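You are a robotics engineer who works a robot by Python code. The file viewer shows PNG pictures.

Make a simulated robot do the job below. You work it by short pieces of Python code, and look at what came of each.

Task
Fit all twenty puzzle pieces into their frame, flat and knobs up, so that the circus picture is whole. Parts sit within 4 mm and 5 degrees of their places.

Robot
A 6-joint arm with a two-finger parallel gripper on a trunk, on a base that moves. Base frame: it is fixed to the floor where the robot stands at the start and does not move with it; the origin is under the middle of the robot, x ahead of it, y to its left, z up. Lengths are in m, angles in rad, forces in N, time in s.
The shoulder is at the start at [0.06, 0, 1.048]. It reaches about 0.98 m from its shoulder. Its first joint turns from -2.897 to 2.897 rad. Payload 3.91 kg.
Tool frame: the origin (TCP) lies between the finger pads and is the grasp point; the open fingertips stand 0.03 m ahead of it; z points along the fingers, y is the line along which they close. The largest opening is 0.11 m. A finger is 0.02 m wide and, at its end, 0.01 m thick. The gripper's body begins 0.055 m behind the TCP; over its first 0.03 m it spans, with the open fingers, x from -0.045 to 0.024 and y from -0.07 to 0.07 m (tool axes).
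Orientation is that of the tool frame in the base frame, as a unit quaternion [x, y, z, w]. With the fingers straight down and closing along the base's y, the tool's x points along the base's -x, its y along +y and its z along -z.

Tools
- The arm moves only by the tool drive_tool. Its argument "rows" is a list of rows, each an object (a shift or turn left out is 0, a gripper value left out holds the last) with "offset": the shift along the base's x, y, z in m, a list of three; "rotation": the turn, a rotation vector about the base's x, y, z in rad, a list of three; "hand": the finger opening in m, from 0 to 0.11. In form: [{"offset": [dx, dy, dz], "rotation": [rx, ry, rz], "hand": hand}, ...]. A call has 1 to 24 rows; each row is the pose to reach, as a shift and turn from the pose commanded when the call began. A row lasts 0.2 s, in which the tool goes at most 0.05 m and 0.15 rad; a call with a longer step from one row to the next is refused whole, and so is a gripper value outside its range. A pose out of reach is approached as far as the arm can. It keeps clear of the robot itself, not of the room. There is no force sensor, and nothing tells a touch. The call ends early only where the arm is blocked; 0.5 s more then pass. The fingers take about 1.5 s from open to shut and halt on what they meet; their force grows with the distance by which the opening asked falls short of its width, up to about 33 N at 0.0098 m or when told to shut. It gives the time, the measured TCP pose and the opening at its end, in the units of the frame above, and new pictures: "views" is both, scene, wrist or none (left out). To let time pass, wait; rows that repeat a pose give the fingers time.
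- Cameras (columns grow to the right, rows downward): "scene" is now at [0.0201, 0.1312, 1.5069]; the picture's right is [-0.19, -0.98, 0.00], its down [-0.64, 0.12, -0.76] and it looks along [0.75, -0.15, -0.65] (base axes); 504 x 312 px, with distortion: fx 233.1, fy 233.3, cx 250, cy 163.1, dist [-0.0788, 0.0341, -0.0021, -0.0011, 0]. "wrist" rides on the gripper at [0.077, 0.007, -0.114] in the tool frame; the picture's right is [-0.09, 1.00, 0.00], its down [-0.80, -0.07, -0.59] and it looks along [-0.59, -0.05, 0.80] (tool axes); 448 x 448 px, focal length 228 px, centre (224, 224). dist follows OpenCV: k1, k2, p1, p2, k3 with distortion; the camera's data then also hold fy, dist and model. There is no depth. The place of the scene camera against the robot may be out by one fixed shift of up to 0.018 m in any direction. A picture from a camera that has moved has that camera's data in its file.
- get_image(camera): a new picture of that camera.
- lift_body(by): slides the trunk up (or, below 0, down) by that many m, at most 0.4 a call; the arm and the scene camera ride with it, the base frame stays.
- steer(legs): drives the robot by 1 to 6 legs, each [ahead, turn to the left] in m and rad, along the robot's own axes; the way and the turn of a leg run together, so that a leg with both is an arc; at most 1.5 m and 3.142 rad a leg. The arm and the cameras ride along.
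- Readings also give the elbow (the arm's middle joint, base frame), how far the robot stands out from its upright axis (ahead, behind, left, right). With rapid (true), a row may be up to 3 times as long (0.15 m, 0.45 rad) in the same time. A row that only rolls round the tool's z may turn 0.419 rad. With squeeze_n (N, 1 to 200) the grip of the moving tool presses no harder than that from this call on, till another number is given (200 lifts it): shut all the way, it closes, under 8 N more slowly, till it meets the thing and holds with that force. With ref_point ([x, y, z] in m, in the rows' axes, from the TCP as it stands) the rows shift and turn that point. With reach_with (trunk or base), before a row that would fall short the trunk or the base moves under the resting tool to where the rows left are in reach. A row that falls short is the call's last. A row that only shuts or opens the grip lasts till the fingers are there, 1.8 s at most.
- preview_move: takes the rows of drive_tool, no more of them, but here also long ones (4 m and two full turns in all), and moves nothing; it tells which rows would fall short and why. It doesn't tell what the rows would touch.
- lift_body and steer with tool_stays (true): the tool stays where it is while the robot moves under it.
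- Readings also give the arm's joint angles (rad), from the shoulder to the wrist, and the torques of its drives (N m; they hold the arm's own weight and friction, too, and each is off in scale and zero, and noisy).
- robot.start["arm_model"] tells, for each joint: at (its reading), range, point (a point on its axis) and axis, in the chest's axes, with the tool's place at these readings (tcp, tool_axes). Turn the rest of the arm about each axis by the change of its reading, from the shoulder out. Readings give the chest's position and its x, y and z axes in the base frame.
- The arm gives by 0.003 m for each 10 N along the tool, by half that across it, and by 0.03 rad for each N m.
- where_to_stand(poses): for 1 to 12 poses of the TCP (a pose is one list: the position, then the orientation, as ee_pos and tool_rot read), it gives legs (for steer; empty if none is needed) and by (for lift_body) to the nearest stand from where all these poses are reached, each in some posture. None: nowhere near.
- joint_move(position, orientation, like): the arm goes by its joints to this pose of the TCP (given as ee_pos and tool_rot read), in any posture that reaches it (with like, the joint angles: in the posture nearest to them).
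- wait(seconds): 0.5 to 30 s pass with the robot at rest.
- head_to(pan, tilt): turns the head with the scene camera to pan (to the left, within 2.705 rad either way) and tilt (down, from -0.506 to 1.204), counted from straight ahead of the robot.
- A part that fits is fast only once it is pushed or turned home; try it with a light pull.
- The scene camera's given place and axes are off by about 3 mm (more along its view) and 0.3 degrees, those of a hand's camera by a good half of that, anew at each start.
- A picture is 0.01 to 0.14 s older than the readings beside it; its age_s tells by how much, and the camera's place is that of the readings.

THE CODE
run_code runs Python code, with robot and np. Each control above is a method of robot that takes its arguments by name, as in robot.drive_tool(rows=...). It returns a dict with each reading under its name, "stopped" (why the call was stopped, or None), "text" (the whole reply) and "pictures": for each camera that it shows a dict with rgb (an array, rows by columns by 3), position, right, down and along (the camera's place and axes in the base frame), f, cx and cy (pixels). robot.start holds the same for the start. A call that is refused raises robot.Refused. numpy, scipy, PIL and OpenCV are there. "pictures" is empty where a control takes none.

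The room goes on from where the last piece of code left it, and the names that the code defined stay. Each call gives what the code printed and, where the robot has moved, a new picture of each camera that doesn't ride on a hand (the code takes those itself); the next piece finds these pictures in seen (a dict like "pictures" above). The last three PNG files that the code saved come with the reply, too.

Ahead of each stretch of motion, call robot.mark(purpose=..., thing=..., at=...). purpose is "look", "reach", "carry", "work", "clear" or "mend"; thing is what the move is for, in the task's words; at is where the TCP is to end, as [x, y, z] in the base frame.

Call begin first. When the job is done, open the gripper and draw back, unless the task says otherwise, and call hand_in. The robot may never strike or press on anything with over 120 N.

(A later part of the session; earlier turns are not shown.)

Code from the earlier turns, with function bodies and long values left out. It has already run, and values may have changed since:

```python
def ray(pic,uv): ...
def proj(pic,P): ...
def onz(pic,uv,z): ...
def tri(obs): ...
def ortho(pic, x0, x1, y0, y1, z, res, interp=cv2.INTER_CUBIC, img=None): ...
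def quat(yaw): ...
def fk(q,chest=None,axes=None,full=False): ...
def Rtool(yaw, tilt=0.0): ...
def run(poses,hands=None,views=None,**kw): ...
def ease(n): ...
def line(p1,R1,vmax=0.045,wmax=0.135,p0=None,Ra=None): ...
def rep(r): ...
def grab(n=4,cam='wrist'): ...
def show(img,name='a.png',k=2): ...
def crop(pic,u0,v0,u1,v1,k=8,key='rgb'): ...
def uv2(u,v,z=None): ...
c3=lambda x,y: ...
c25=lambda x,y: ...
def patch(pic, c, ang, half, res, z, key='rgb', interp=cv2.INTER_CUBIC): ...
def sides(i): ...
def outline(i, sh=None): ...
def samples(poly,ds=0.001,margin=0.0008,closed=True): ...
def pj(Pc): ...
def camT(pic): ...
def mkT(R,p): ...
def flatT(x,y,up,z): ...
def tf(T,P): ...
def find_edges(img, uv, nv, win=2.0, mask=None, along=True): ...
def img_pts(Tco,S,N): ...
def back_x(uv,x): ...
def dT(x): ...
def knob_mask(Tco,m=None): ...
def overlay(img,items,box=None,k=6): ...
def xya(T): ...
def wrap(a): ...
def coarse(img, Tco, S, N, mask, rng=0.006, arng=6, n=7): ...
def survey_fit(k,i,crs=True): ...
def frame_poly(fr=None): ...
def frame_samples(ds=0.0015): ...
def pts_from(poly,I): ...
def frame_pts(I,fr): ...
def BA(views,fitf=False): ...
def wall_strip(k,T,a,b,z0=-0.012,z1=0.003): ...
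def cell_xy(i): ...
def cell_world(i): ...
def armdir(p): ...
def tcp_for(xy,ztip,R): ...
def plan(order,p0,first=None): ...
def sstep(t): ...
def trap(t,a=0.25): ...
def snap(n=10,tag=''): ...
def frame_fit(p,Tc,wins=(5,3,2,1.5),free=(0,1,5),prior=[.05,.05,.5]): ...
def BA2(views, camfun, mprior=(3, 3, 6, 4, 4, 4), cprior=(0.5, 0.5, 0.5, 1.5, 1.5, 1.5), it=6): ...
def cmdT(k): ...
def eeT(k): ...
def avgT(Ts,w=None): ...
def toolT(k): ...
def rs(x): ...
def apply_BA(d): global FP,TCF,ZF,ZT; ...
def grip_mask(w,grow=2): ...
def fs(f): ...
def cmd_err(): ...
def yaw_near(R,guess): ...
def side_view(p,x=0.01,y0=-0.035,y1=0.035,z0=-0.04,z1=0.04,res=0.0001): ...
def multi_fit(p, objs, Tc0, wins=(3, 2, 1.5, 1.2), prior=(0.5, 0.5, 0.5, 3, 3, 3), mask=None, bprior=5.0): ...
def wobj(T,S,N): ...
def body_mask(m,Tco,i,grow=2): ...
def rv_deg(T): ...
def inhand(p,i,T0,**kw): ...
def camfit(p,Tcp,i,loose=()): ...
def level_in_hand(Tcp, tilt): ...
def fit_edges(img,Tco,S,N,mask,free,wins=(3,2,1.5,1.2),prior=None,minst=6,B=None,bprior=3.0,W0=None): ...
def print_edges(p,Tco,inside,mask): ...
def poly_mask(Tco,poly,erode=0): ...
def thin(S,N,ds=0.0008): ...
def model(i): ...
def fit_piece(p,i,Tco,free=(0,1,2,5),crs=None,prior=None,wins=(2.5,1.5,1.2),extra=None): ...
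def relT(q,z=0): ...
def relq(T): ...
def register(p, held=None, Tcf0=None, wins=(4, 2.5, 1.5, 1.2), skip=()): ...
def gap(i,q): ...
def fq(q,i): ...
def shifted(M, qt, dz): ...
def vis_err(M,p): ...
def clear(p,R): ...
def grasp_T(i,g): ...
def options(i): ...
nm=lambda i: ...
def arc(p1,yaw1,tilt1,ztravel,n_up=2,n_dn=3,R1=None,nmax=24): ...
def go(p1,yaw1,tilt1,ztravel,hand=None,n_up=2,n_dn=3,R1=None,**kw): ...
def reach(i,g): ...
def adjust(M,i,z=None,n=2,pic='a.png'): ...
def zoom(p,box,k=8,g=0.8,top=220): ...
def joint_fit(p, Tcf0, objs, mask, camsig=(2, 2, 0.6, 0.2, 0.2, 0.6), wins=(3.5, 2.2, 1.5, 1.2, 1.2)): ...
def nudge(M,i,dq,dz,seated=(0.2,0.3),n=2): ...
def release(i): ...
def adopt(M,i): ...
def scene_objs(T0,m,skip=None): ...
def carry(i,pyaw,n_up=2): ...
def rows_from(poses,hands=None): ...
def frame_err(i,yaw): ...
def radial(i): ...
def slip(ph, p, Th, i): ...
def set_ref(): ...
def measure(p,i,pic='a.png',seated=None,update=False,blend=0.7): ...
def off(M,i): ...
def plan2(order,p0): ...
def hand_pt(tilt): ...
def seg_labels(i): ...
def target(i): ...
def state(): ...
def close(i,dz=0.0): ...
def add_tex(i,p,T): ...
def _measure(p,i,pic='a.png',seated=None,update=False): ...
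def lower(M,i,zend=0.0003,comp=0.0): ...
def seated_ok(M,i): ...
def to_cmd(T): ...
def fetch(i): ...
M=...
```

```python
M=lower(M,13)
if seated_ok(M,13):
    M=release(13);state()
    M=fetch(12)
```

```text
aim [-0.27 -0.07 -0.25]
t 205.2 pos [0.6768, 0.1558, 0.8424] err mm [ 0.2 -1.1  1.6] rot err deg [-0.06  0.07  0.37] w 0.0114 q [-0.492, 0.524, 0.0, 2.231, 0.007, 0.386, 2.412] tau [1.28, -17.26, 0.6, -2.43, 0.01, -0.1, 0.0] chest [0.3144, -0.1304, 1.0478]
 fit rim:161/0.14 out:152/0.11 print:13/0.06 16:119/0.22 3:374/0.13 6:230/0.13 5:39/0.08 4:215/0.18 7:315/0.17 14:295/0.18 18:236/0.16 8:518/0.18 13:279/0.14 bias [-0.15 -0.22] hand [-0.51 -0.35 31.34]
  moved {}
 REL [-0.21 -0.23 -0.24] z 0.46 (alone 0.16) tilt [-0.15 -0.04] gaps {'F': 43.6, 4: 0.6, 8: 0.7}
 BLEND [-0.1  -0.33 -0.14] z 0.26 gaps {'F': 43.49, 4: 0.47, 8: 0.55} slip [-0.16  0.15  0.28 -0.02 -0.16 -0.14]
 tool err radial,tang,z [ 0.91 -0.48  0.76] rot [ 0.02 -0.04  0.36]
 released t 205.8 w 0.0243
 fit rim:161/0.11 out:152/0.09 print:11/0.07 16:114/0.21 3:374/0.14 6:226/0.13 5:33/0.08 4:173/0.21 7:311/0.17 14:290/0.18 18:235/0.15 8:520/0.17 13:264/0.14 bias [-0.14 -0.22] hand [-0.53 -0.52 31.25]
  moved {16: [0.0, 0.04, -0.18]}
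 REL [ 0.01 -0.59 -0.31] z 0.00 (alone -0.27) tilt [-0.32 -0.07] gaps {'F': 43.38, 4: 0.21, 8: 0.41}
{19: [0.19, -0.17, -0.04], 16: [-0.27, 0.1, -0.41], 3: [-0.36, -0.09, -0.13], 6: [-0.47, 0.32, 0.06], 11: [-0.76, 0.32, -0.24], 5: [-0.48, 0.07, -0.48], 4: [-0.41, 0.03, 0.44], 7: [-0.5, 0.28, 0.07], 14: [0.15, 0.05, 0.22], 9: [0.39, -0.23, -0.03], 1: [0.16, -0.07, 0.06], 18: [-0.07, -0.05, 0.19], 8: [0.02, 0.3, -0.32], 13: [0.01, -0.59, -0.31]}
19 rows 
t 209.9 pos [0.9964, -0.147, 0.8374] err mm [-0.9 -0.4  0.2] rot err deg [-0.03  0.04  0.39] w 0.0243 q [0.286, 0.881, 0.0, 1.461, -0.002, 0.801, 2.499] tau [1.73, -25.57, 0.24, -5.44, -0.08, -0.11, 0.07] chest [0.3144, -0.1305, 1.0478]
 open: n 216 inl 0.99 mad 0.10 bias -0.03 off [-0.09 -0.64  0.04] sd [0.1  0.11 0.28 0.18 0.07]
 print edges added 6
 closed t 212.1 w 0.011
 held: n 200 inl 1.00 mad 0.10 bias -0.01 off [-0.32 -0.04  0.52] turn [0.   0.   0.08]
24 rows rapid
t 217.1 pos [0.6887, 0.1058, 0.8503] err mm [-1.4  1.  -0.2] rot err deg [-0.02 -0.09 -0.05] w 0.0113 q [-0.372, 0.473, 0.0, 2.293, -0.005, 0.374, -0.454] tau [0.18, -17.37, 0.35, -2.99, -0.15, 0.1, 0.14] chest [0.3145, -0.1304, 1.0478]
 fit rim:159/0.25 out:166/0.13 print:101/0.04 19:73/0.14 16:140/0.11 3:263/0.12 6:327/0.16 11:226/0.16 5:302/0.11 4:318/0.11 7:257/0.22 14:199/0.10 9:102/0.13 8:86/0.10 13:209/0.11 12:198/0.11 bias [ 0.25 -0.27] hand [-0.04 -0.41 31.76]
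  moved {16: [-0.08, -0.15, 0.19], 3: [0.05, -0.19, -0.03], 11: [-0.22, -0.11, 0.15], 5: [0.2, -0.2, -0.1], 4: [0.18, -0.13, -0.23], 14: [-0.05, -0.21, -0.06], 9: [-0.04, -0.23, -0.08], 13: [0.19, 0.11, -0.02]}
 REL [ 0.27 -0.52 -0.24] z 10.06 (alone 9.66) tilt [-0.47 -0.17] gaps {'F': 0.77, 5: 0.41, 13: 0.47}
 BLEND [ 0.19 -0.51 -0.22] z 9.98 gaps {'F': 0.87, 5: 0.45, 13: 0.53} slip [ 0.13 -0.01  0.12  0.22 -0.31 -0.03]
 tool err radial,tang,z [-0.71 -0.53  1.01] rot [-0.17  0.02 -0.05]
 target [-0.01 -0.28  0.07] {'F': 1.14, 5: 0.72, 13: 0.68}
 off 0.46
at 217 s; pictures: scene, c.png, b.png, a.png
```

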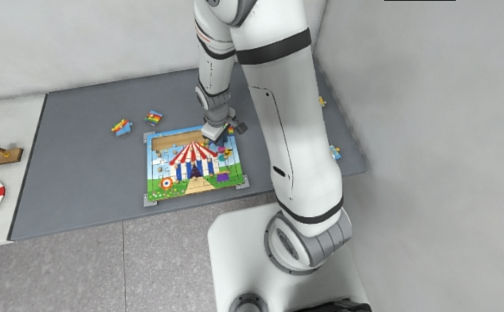

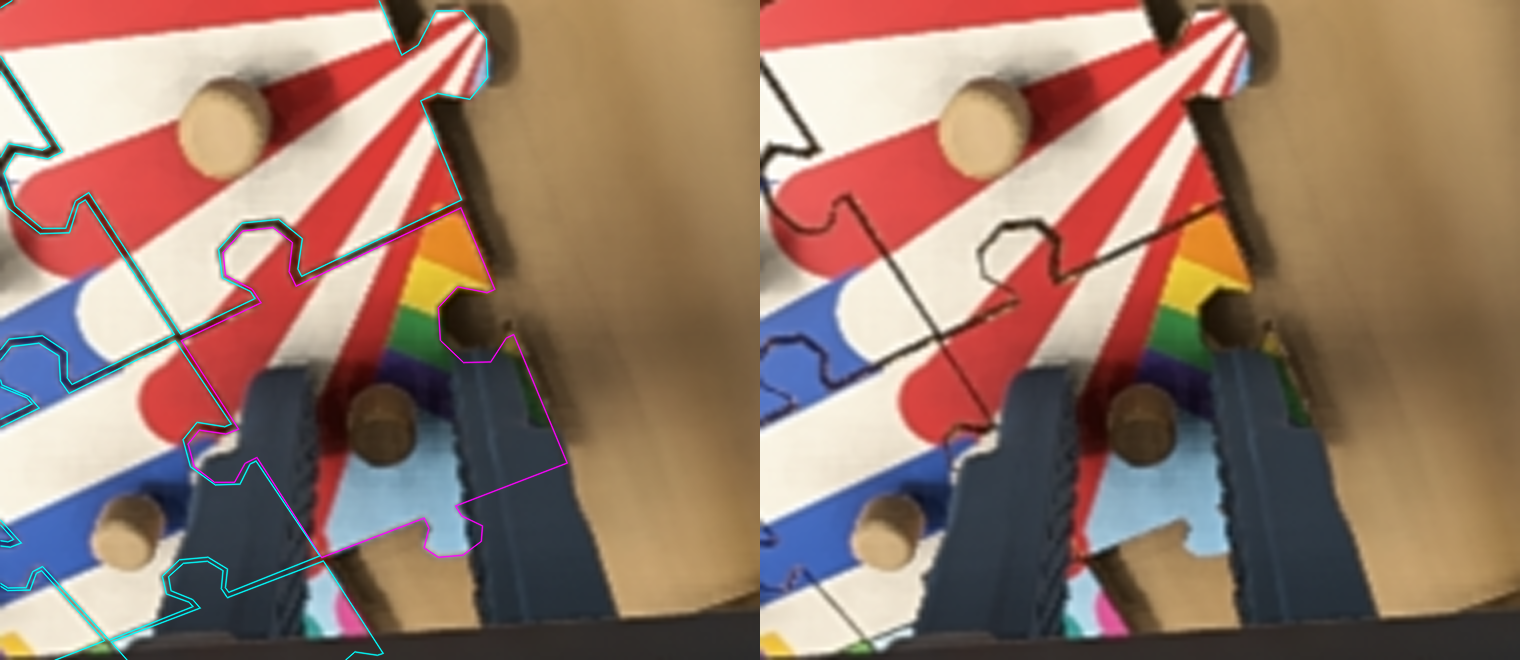

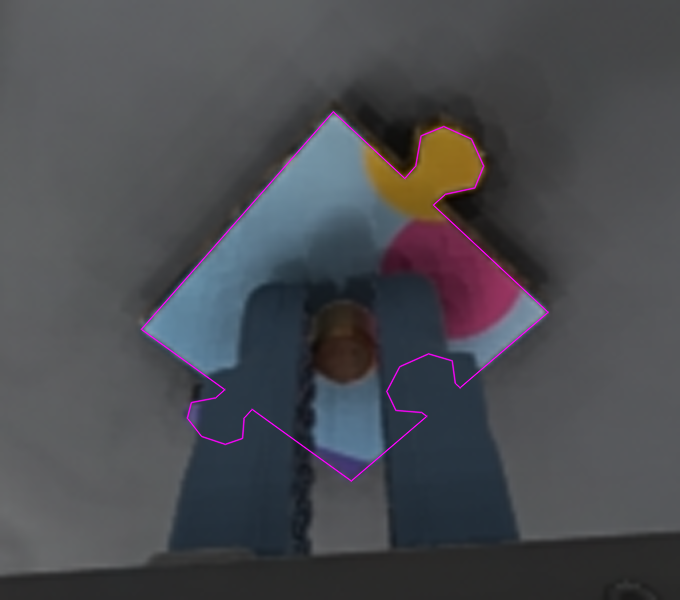

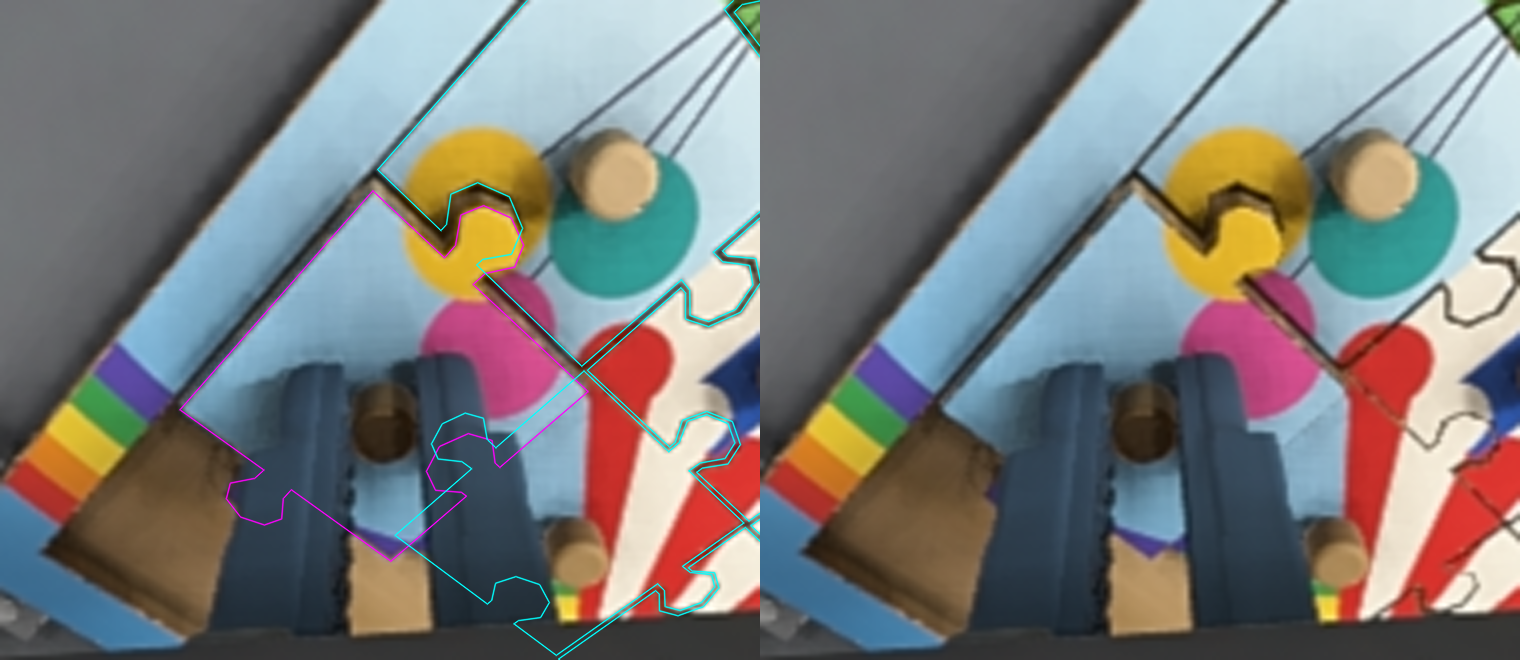

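```python
M=lower(M,12)
if seated_ok(M,12):
    M=release(12);state()
    M=fetch(2)
```

```text
aim [-0.01 -0.28  0.07]
t 218.5 pos [0.6899, 0.1051, 0.8415] err mm [-0.4  0.   0.7] rot err deg [-0.11 -0.15  0.17] w 0.0113 q [-0.372, 0.497, 0.0, 2.293, -0.005, 0.349, -0.463] tau [0.92, -16.78, 0.04, -2.63, -0.16, -0.08, 0.14] chest [0.3142, -0.1305, 1.0477]
 fit rim:129/0.17 out:147/0.23 print:101/0.04 19:35/0.06 16:114/0.11 3:237/0.11 6:288/0.17 11:220/0.23 5:297/0.12 4:321/0.14 7:231/0.20 14:188/0.09 9:81/0.14 8:26/0.05 13:166/0.18 12:201/0.09 bias [ 0.27 -0.24] hand [ 0.1  -0.24 30.8 ]
  moved {16: [-0.02, 0.05, 0.19], 11: [0.45, -0.28, -0.12], 5: [0.35, -0.4, 0.4], 4: [0.2, -0.05, -0.24], 13: [-0.44, -0.17, -0.03]}
 REL [-0.31 -0.01  1.42] z 0.68 (alone -0.10) tilt [-0.6   0.42] gaps {'F': 0.82, 5: 0.21, 13: -0.14}
 BLEND [-0.4   0.15  0.7 ] z -0.08 gaps {'F': 1.24, 5: 0.6, 13: 0.12} slip [ 0.12 -0.23  1.08 -0.21 -0.41  1.04]
 tool err radial,tang,z [-0.03 -0.37  0.35] rot [-0.23  0.18  0.26]
 released t 219.3 w 0.0244
 fit rim:126/0.16 out:145/0.24 print:101/0.05 19:32/0.06 16:107/0.12 3:233/0.10 6:286/0.19 11:219/0.21 5:296/0.13 4:324/0.14 7:233/0.21 14:185/0.09 9:79/0.12 8:28/0.06 13:187/0.16 12:222/0.12 bias [ 0.31 -0.23] hand [-0.04 -0.19 31.06]
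  moved {11: [0.45, -0.3, -0.11], 5: [0.32, -0.4, 0.37], 4: [0.19, -0.07, -0.25], 13: [-0.44, -0.18, -0.03]}
 REL [-0.47  0.13  1.34] z 0.00 (alone -0.15) tilt [-0.21 -0.03] gaps {'F': 1.02, 5: 0.25, 13: 0.19}
{19: [0.17, -0.33, -0.07], 16: [-0.38, -0.01, -0.06], 3: [-0.39, -0.16, -0.1], 6: [-0.49, 0.44, 0.03], 11: [-0.53, -0.1, -0.21], 5: [0.04, -0.54, -0.21], 4: [-0.04, -0.17, -0.04], 7: [-0.47, 0.13, 0.12], 14: [0.08, -0.11, 0.15], 9: [0.34, -0.46, -0.13], 1: [0.16, -0.07, 0.06], 18: [-0.07, -0.05, 0.19], 8: [0.05, 0.24, -0.26], 13: [-0.24, -0.66, -0.35], 12: [-0.47, 0.13, 1.34]}
14 rows 
t 222.4 pos [0.801, 0.3802, 0.8385] err mm [-0.2  1.2  1.3] rot err deg [-0.29  0.11  0.35] w 0.0244 q [-0.62, 0.948, 0.0, 1.314, 0.0, 0.883, 0.613] tau [0.82, -27.7, 0.42, -5.81, -0.05, -0.12, 0.05] chest [0.3144, -0.1305, 1.0478]
 open: n 267 inl 0.93 mad 0.10 bias -0.05 off [-0.6  -0.49  0.89] sd [0.09 0.13 0.31 0.18 0.07]
 print edges added 4
 closed t 224.3 w 0.0111
 held: n 253 inl 0.91 mad 0.13 bias -0.10 off [-0.91 -0.05  0.57] turn [-0.   -0.   -0.15]
14 rows 
t 227.3 pos [0.7424, 0.1179, 0.8518] err mm [-0.  -0.5  1.3] rot err deg [-0.24 -0.04  0.21] w 0.0113 q [-0.33, 0.543, 0.0, 2.135, -0.014, 0.468, -0.321] tau [0.94, -18.94, 0.67, -2.98, -0.06, -0.05, 0.14] chest [0.3144, -0.1305, 1.0478]
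 fit rim:76/0.14 out:132/0.14 print:93/0.06 6:29/0.06 5:264/0.14 4:270/0.16 7:144/0.15 14:35/0.13 1:177/0.16 18:245/0.13 8:562/0.12 13:431/0.13 12:292/0.14 2:243/0.13 bias [ 0.3  -0.16] hand [-0.93 -0.24 32.21]
  moved {8: [-0.04, -0.07, -0.34], 13: [-0.02, -0.05, 0.16]}
 REL [-0.86  0.32  0.24] z 9.62 (alone 9.60) tilt [-0.26  0.06] gaps {'F': 0.53, 12: 0.46}
 BLEND [-0.81  0.37  0.16] z 9.54 gaps {'F': 0.51, 12: 0.41} slip [-0.08 -0.08  0.12  0.06 -0.09  0.11]
 tool err radial,tang,z [-0.12 -0.39  1.  ] rot [-0.19  0.09  0.26]
 target [-0.79  0.07  0.1 ] {'F': 0.84, 12: 0.57}
 off 0.34
at 227 s; pictures: scene, c.png, b.png, a.png
```

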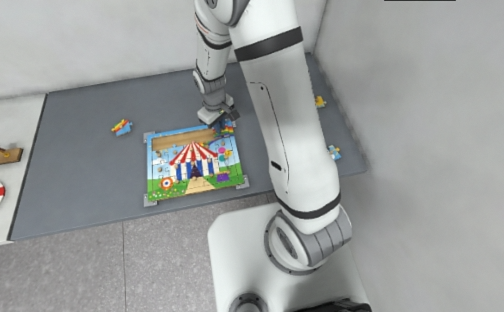

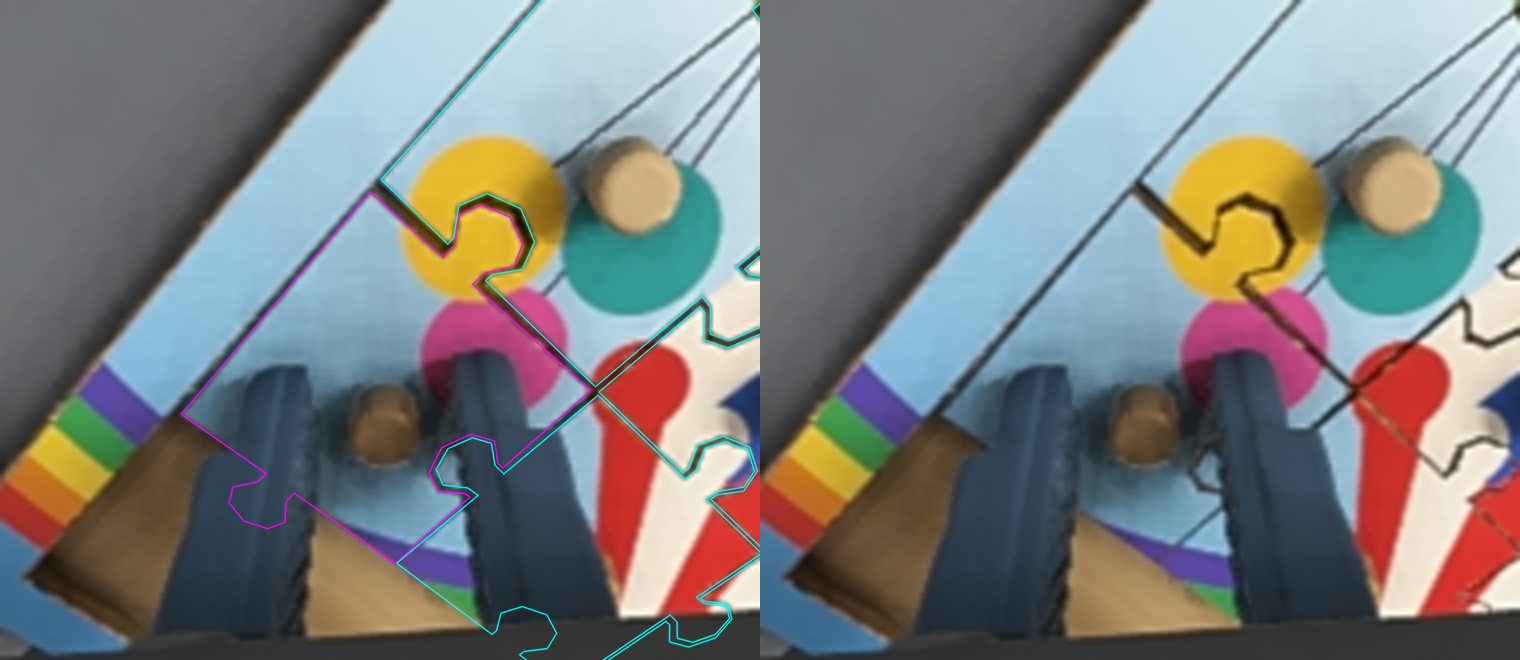

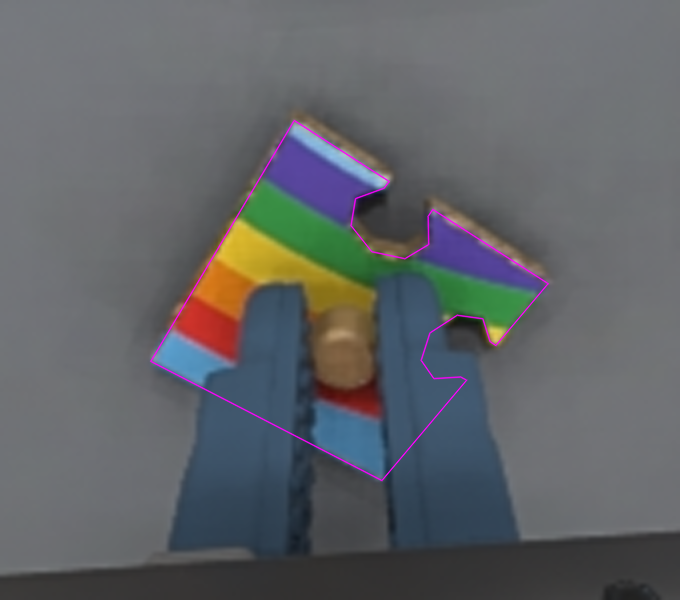

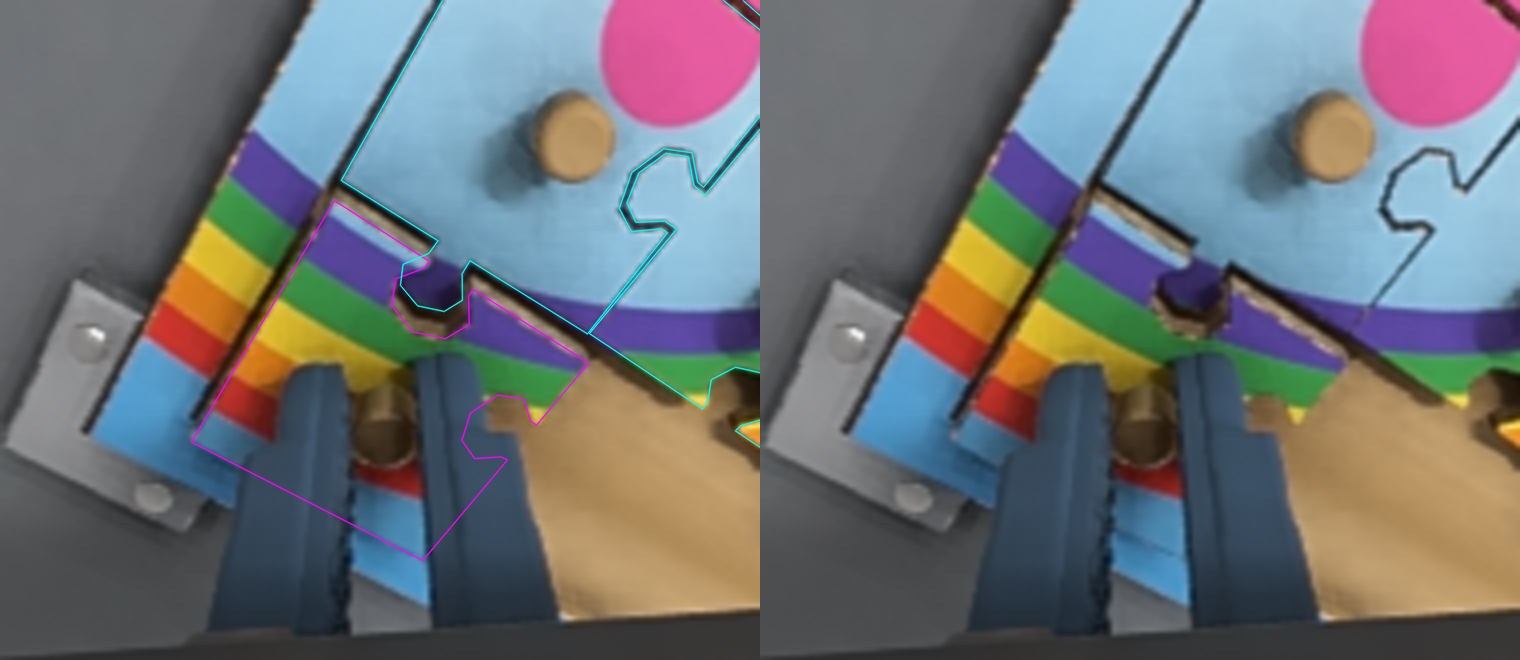

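```python
M=lower(M,2)
if seated_ok(M,2):
    M=release(2);state()
    M=fetch(0)
```

```text
aim [-0.79  0.07  0.1 ]
t 228.4 pos [0.7402, 0.1175, 0.8417] err mm [-1.9 -0.8  0.4] rot err deg [-0.19  0.11  0.27] w 0.0113 q [-0.332, 0.564, 0.0, 2.136, -0.016, 0.447, -0.319] tau [0.95, -18.96, 0.2, -3.21, -0.1, -0.05, 0.08] chest [0.3143, -0.1306, 1.0478]
 fit rim:62/0.16 out:122/0.13 print:94/0.06 6:18/0.04 5:261/0.16 4:246/0.17 7:115/0.13 14:16/0.09 1:155/0.16 18:210/0.13 8:542/0.13 13:431/0.13 12:244/0.14 2:255/0.13 bias [ 0.26 -0.15] hand [-0.61 -0.15 31.69]
  moved {12: [-0.01, -0.74, -0.5]}
 REL [-0.4  -0.76  0.04] z 0.79 (alone 0.27) tilt [-0.42  0.63] gaps {'F': 1.53, 12: -0.29}
 BLEND [-0.42 -0.49  0.13] z 0.33 gaps {'F': 1.39, 12: 0.01} slip [ 0.04 -0.39  0.65 -0.42 -0.27 -0.12]
 tool err radial,tang,z [-0.62 -0.58  0.88] rot [-0.21  0.18  0.35]
 released t 229.0 w 0.0243
 fit rim:69/0.17 out:122/0.10 print:94/0.05 6:17/0.05 5:261/0.15 4:248/0.17 7:113/0.13 14:15/0.08 1:156/0.13 18:199/0.12 8:538/0.12 13:432/0.15 12:242/0.14 2:271/0.12 bias [ 0.2  -0.15] hand [-0.61 -0.21 31.8 ]
  moved {12: [-0.0, -0.72, -0.48]}
 REL [-0.76 -0.68 -0.26] z 0.01 (alone 0.07) tilt [-0.04 -0.08] gaps {'F': 1.51, 12: 0.57}
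{19: [0.17, -0.33, -0.07], 16: [-0.38, -0.01, -0.06], 3: [-0.39, -0.16, -0.1], 6: [-0.36, 0.44, -0.05], 11: [-0.53, -0.1, -0.21], 5: [0.27, -0.48, -0.1], 4: [0.14, -0.21, 0.08], 7: [-0.26, 0.32, 0.05], 14: [0.03, -0.05, 0.17], 9: [0.34, -0.46, -0.13], 1: [-0.02, -0.1, 0.01], 18: [0.04, -0.07, 0.11], 8: [0.05, 0.21, -0.62], 13: [-0.22, -0.62, -0.19], 12: [-0.44, -0.63, 0.91], 2: [-0.76, -0.68, -0.26]}
16 rows 
t 232.5 pos [0.753, 0.482, 0.8381] err mm [-0.1 -1.   0.9] rot err deg [-0.22  0.03  0.15] w 0.0243 q [-0.766, 1.091, 0.0, 1.016, -0.002, 1.038, -0.721] tau [1.21, -30.03, 0.47, -6.28, -0.03, -0.09, 0.09] chest [0.3143, -0.1306, 1.0478]
 open: n 236 inl 0.98 mad 0.18 bias 0.05 off [-0.88  0.07 -0.15] sd [0.14 0.08 0.3  0.16 0.07]
 print edges added 5
 closed t 234.7 w 0.0109
 held: n 235 inl 0.98 mad 0.14 bias 0.01 off [-0.43  0.   -0.45] turn [0.   0.   0.23]
24 rows rapid
t 240.0 pos [0.7274, 0.1707, 0.8496] err mm [-1.2  0.9  0.1] rot err deg [0.12 0.11 0.23] w 0.0109 q [-0.436, 0.572, 0.0, 2.082, 0.007, 0.483, 2.33] tau [0.96, -20.52, 0.61, -3.81, -0.04, 0.06, 0.09] chest [0.3145, -0.1304, 1.0478]
 fit rim:119/0.11 out:154/0.10 print:14/0.07 3:223/0.13 6:220/0.13 5:57/0.10 4:294/0.18 7:304/0.13 14:200/0.11 18:280/0.15 8:586/0.17 13:298/0.13 12:67/0.12 2:83/0.22 0:232/0.18 bias [-0.18 -0.24] hand [ 0.09 -0.17 30.27]
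  moved {3: [0.27, 0.05, 0.06], 14: [0.23, 0.07, 0.06], 13: [-0.17, -0.13, -0.06]}
 REL [-0.52 -0.35  0.07] z 8.71 (alone 8.05) tilt [ 0.22 -0.31] gaps {'F': 1.28, 13: 0.52, 2: 0.73}
 BLEND [-0.19 -0.57  0.09] z 7.99 gaps {'F': 1.48, 13: 0.9, 2: 0.43} slip [-0.47  0.3   1.03  0.3   0.04 -0.03]
 tool err radial,tang,z [ 0.85 -0.49 -0.81] rot [0.16 0.05 0.32]
 target [-0.37 -0.47 -0.02] {'F': 1.41, 13: 0.7, 2: 0.68}
 off 0.26
at 240 s; pictures: scene, c.png, b.png, a.png
```

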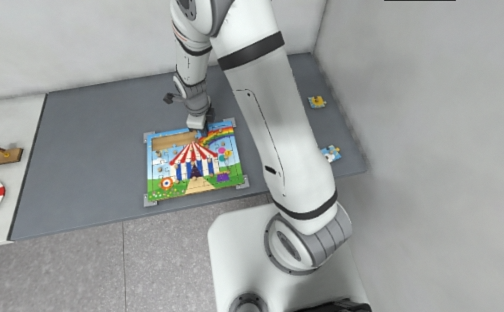

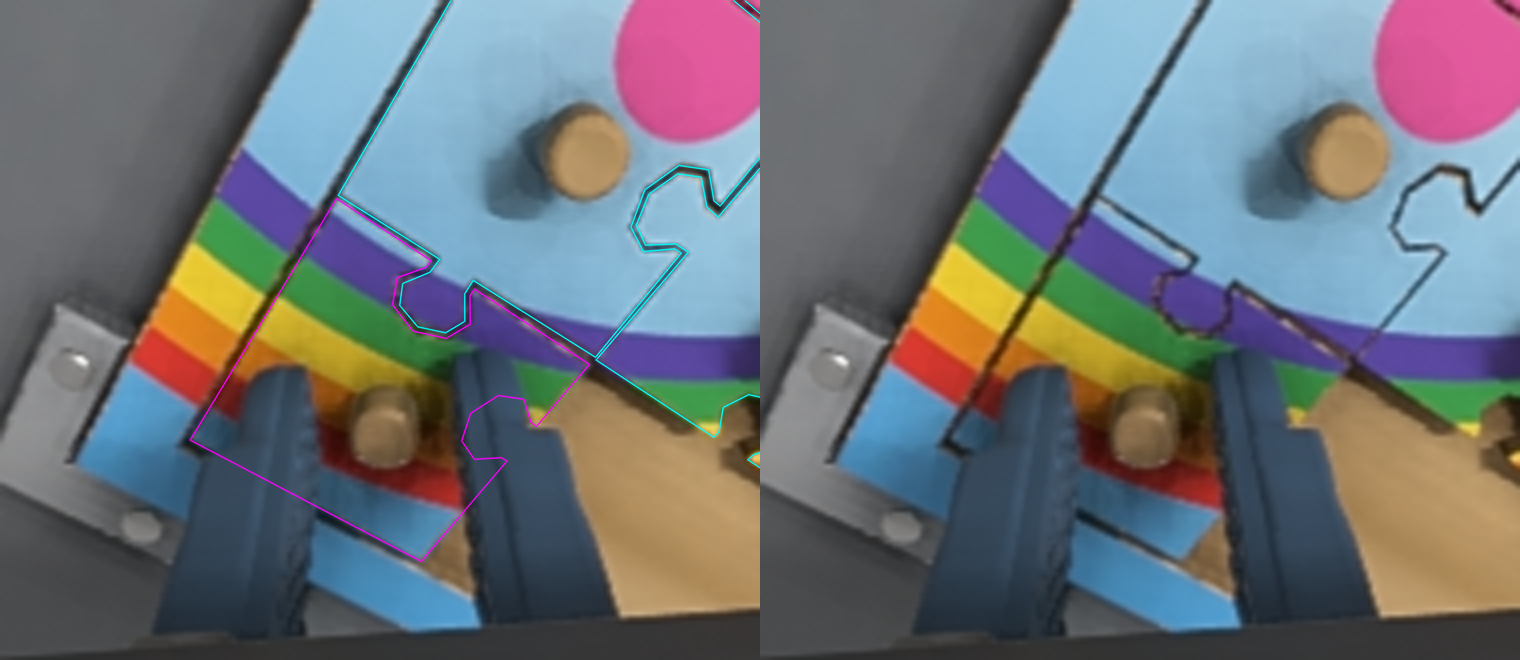

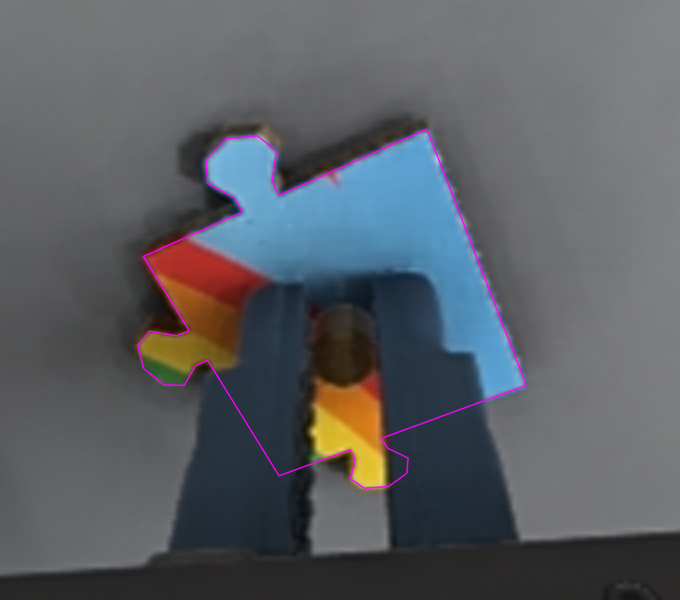

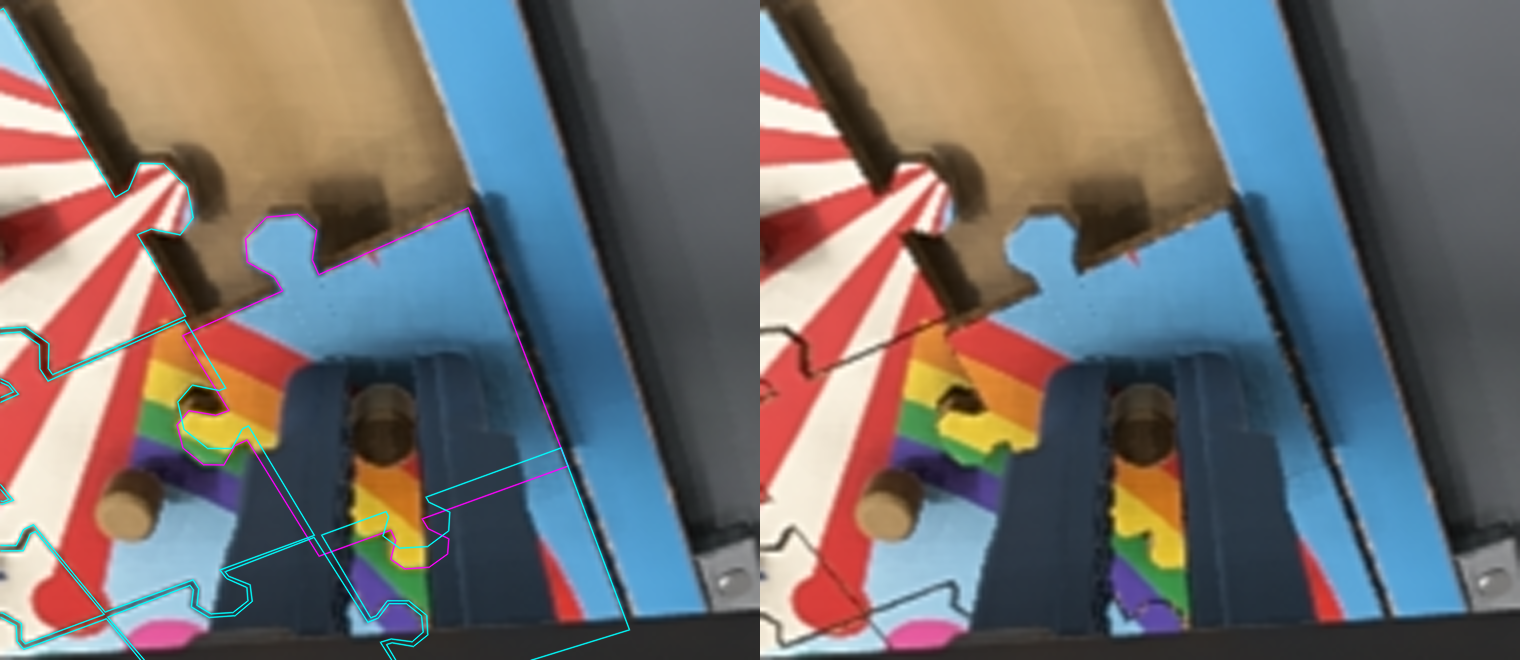

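```python
M=lower(M,0)
if seated_ok(M,0):
    M=release(0);state()
    M=fetch(10)
```

```text
aim [-0.37 -0.47 -0.02]
t 241.2 pos [0.7273, 0.1701, 0.843] err mm [-1.4  0.1  1.2] rot err deg [0.19 0.03 0.33] w 0.0109 q [-0.438, 0.586, 0.0, 2.082, 0.007, 0.468, 2.332] tau [0.57, -19.42, 0.39, -3.4, -0.12, -0.14, 0.15] chest [0.3143, -0.1305, 1.0478]
 fit rim:115/0.12 out:145/0.09 print:14/0.07 3:193/0.13 6:198/0.13 5:15/0.06 4:263/0.22 7:305/0.12 14:171/0.11 18:259/0.15 8:584/0.17 13:310/0.13 12:34/0.12 2:68/0.18 0:235/0.16 bias [-0.1  -0.24] hand [ 0.   -0.23 30.59]
  moved {}
 REL [-0.75 -0.79  0.05] z 1.99 (alone 1.72) tilt [ 0.28 -0.38] gaps {'F': 1.72, 13: 0.58, 2: 0.82}
 BLEND [-0.46 -0.94  0.09] z 1.49 gaps {'F': 1.85, 13: 0.8, 2: 0.68} slip [-0.41  0.22  0.71  0.32  0.12 -0.06]
 tool err radial,tang,z [ 0.47 -0.18  0.47] rot [ 0.16 -0.01  0.44]
at 241 s; pictures: scene, a.png
```

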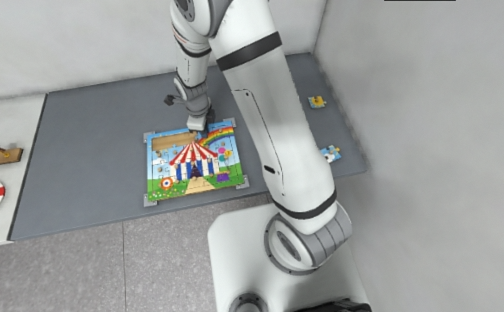

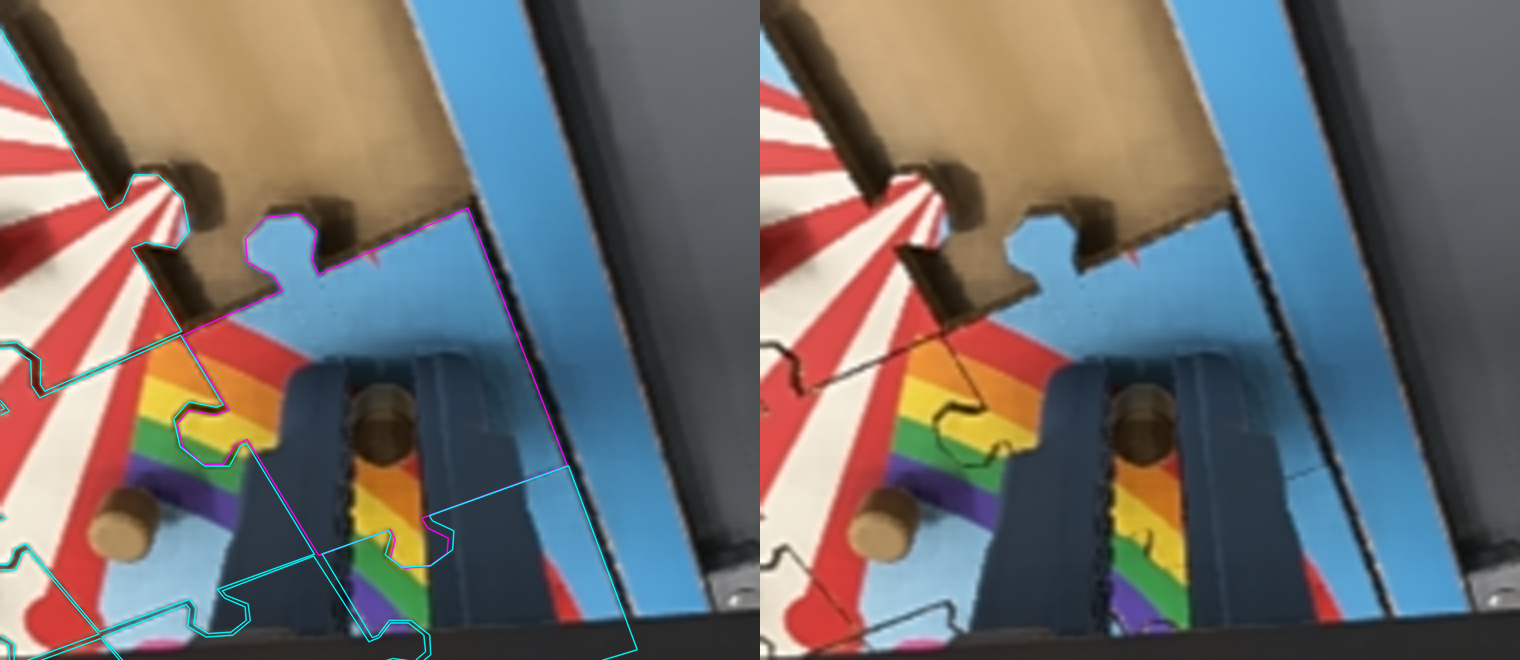

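```python
M=nudge(M,0,(0,0,0),-1.5)
print('seated',seated_ok(M,0))
if seated_ok(M,0):
    M=release(0);state()
    M=fetch(10)
```

```text
t 241.7 pos [0.7275, 0.1688, 0.8415] err mm [-1.2 -1.2  1.2] rot err deg [0.12 0.11 0.33] w 0.0109 q [-0.438, 0.59, 0.0, 2.082, 0.007, 0.466, 2.332] tau [0.57, -19.43, 0.24, -3.16, -0.1, -0.16, 0.05] chest [0.3144, -0.1305, 1.0478]
 fit rim:125/0.12 out:142/0.10 print:14/0.07 3:190/0.12 6:199/0.15 5:9/0.08 4:255/0.20 7:299/0.12 14:164/0.11 18:254/0.15 8:585/0.17 13:310/0.13 12:27/0.09 2:63/0.15 0:235/0.13 bias [-0.1  -0.24] hand [-0.06 -0.24 30.7 ]
  moved {}
 REL [-0.81 -1.06 -0.02] z 0.24 (alone -0.11) tilt [0.06 0.05] gaps {'F': 2.0, 13: 0.46, 2: 0.51}
 BLEND [-0.56 -1.18  0.07] z -0.18 gaps {'F': 2.11, 13: 0.54, 2: 0.49} slip [-0.36  0.18  0.6  -0.04 -0.08 -0.13]
 tool err radial,tang,z [0.34 0.01 0.33] rot [0.13 0.06 0.44]
seated False
at 242 s; pictures: scene, a.png
```

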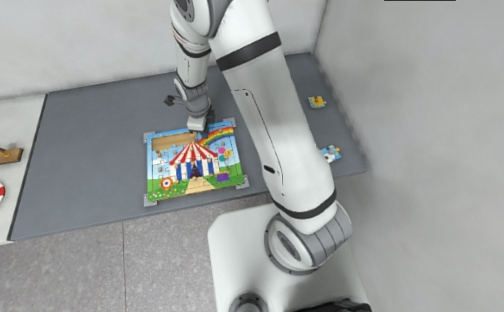

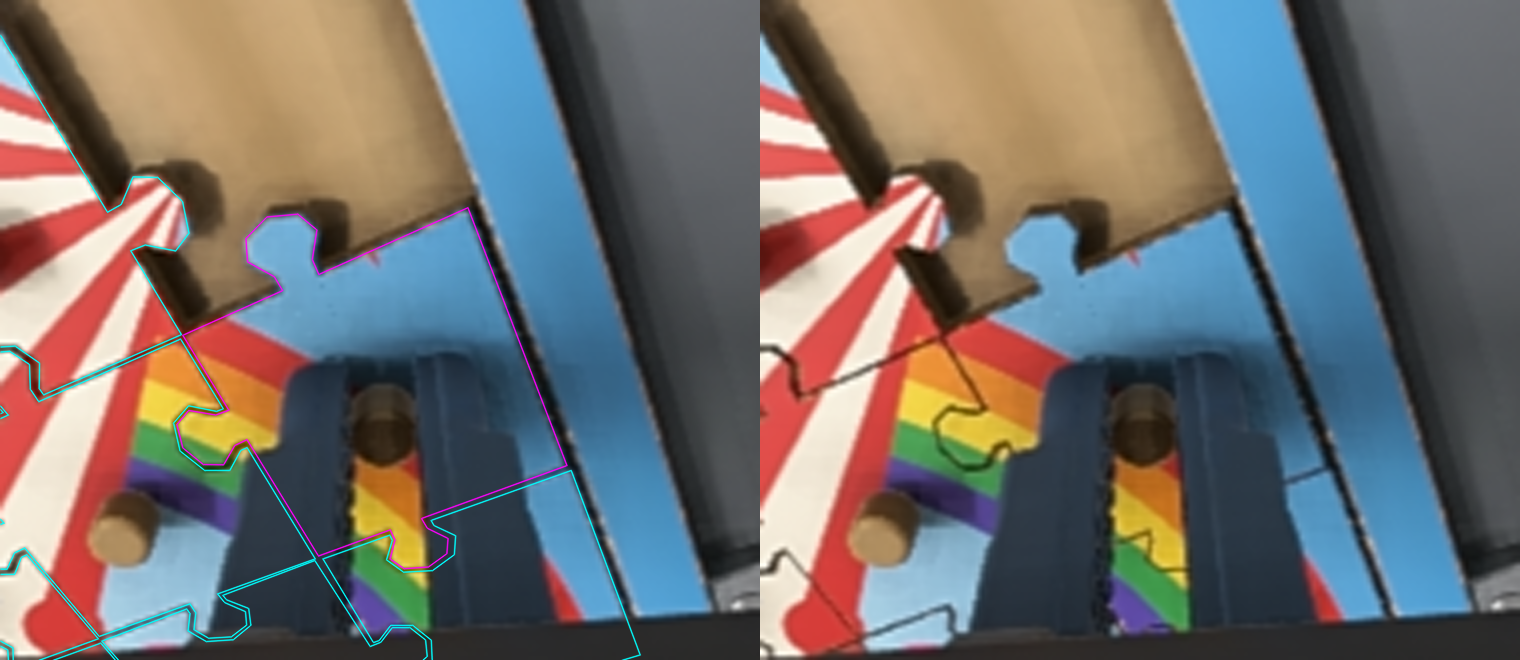

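```python
import inspect
M=nudge(M,0,(0.3,0.8,0),0.0)
print('seated',seated_ok(M,0))
```

```text
t 242.2 pos [0.7287, 0.1704, 0.8419] err mm [-0.8  0.5  1.6] rot err deg [0.12 0.11 0.33] w 0.0109 q [-0.436, 0.592, 0.0, 2.079, 0.007, 0.468, 2.33] tau [1.33, -19.45, 0.53, -3.3, -0.08, -0.14, 0.16] chest [0.3143, -0.1305, 1.0478]
 fit rim:109/0.11 out:144/0.10 print:14/0.07 3:187/0.16 6:205/0.14 5:8/0.05 4:255/0.20 7:300/0.13 14:157/0.11 18:252/0.14 8:585/0.17 13:316/0.13 12:26/0.10 2:58/0.20 0:235/0.14 bias [-0.11 -0.24] hand [-0.11 -0.4  30.78]
  moved {}
 REL [-0.69 -0.06 -0.18] z 0.23 (alone -0.35) tilt [0.13 0.09] gaps {'F': 0.94, 13: 0.12, 2: 0.55}
 BLEND [-0.43 -0.07  0.02] z -0.14 gaps {'F': 1.02, 13: 0.43, 2: 0.45} slip [-0.37  0.02  0.52 -0.11 -0.02 -0.28]
 tool err radial,tang,z [0.72 0.02 0.4 ] rot [0.14 0.02 0.43]
seated True
at 242 s; pictures: scene, a.png
```

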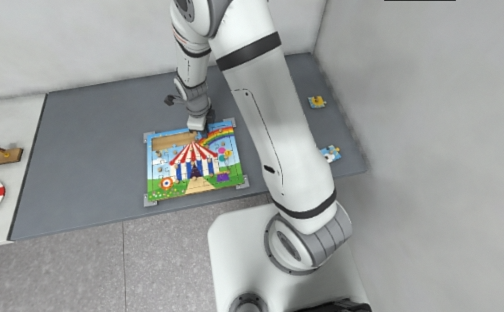

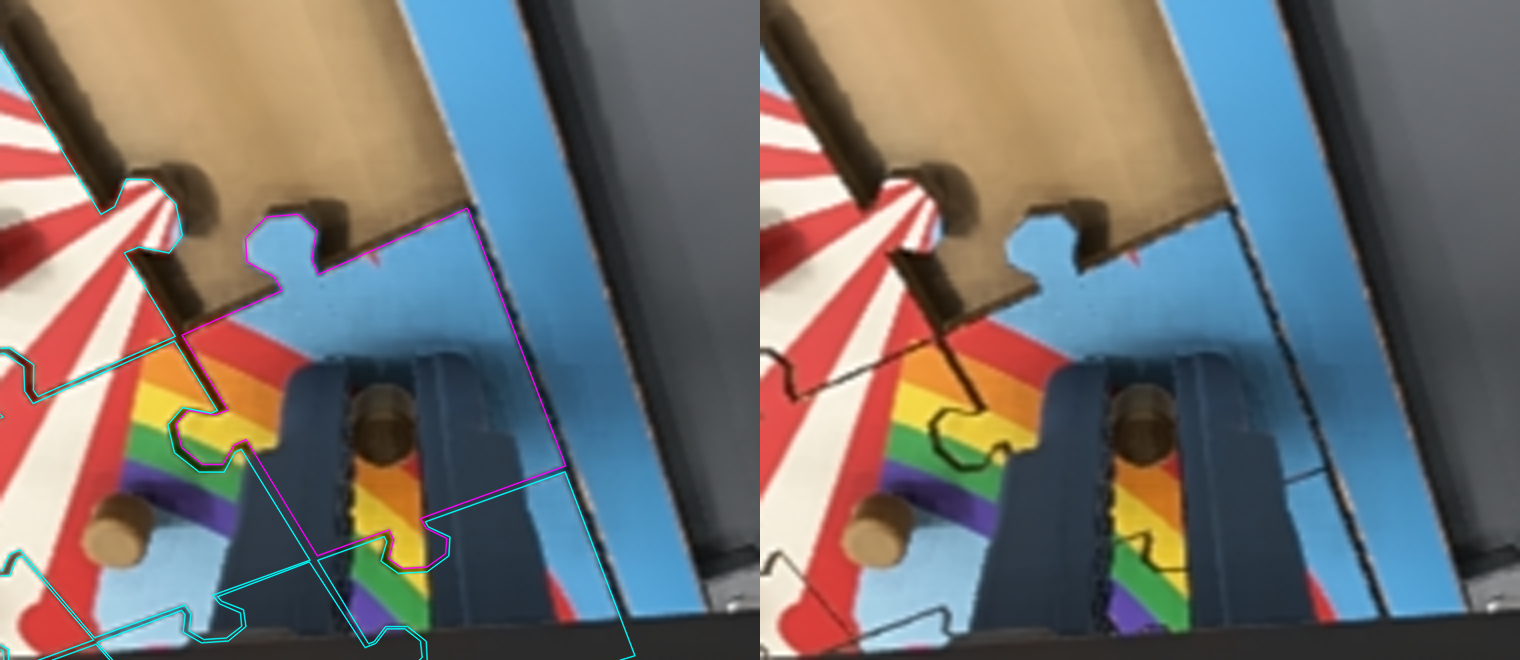

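```python
M=release(0);state()
M=fetch(10)
```

```text
released t 243.0 w 0.0239
 fit rim:86/0.11 out:144/0.10 print:14/0.06 3:185/0.14 6:199/0.13 5:7/0.05 4:249/0.20 7:299/0.12 14:156/0.12 18:250/0.15 8:585/0.17 13:285/0.14 12:24/0.12 2:49/0.09 0:241/0.18 bias [-0.17 -0.23] hand [-0.3  -0.58 30.83]
  moved {2: [0.0, -0.23, 0.11]}
 REL [-0.59 -0.09 -0.22] z 0.00 (alone -0.52) tilt [0.19 0.19] gaps {'F': 0.94, 13: 0.1, 2: 0.36}
{19: [0.17, -0.33, -0.07], 16: [-0.38, -0.01, -0.06], 3: [-0.15, -0.1, 0.0], 6: [-0.24, 0.35, 0.09], 11: [-0.53, -0.1, -0.21], 5: [0.15, -0.57, 0.01], 4: [0.02, -0.37, -0.02], 7: [-0.28, 0.24, 0.07], 14: [0.3, 0.03, 0.23], 9: [0.34, -0.46, -0.13], 1: [-0.02, -0.1, 0.01], 18: [0.17, -0.02, 0.2], 8: [0.0, 0.09, -0.5], 13: [-0.35, -0.85, -0.26], 12: [-0.56, -0.74, 0.91], 2: [-0.71, -0.98, -0.22], 0: [-0.59, -0.09, -0.22]}
16 rows 
t 246.5 pos [0.9954, -0.0397, 0.8374] err mm [-0.3  0.9  0.2] rot err deg [-0.01 -0.19  0.3 ] w 0.0239 q [0.119, 0.885, 0.0, 1.454, 0.003, 0.799, 2.663] tau [0.43, -27.24, 0.55, -5.48, -0.06, -0.13, 0.16] chest [0.3144, -0.1305, 1.0478]
 open: n 232 inl 0.95 mad 0.16 bias -0.04 off [-0.9  -1.26  0.23] sd [0.14 0.09 0.31 0.17 0.07]
 print edges added 1
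 closed t 248.7 w 0.0113
 held: n 222 inl 0.96 mad 0.16 bias -0.05 off [-1.32 -0.07  0.04] turn [-0.   -0.    0.07]
20 rows 
t 253.2 pos [0.714, 0.2226, 0.8499] err mm [-1.7 -0.3 -0.2] rot err deg [-0.04  0.11  0.12] w 0.0113 q [-0.539, 0.611, 0.0, 1.995, 0.009, 0.536, 1.56] tau [1.27, -20.88, 0.83, -4.17, -0.06, 0.03, 0.1] chest [0.3144, -0.1304, 1.0478]
 fit rim:113/0.08 out:134/0.09 print:15/0.04 16:36/0.17 3:132/0.26 6:132/0.11 11:123/0.15 5:309/0.11 4:314/0.17 7:314/0.17 14:246/0.17 1:69/0.09 18:333/0.10 8:505/0.11 13:446/0.13 12:168/0.11 2:13/0.27 0:138/0.14 10:221/0.16 bias [-0.15 -0.23] hand [-0.88 -0.39 31.04]
  moved {16: [0.27, 0.11, -0.03], 11: [0.18, -0.19, -0.09], 1: [0.29, 0.07, 0.06], 18: [-0.22, 0.05, -0.01], 8: [-0.17, 0.03, -0.01], 12: [0.1, -0.22, -0.13]}
 REL [-0.11 -0.9  -0.04] z 8.97 (alone 8.53) tilt [0.15 0.04] gaps {'F': 1.84, 8: -0.04, 0: 0.02}
 BLEND [ 0.13 -0.74  0.04] z 8.48 gaps {'F': 1.68, 8: 0.08, 0: 0.09} slip [-0.36 -0.23  0.69 -0.05  0.06 -0.11]
 tool err radial,tang,z [-0.07  0.11 -0.36] rot [0.08 0.02 0.3 ]
 target [-0.25 -0.05 -0.08] {'F': 0.97, 8: 0.64, 0: 0.62}
 off 0.85
at 253 s; pictures: scene, c.png, b.png, a.png
```

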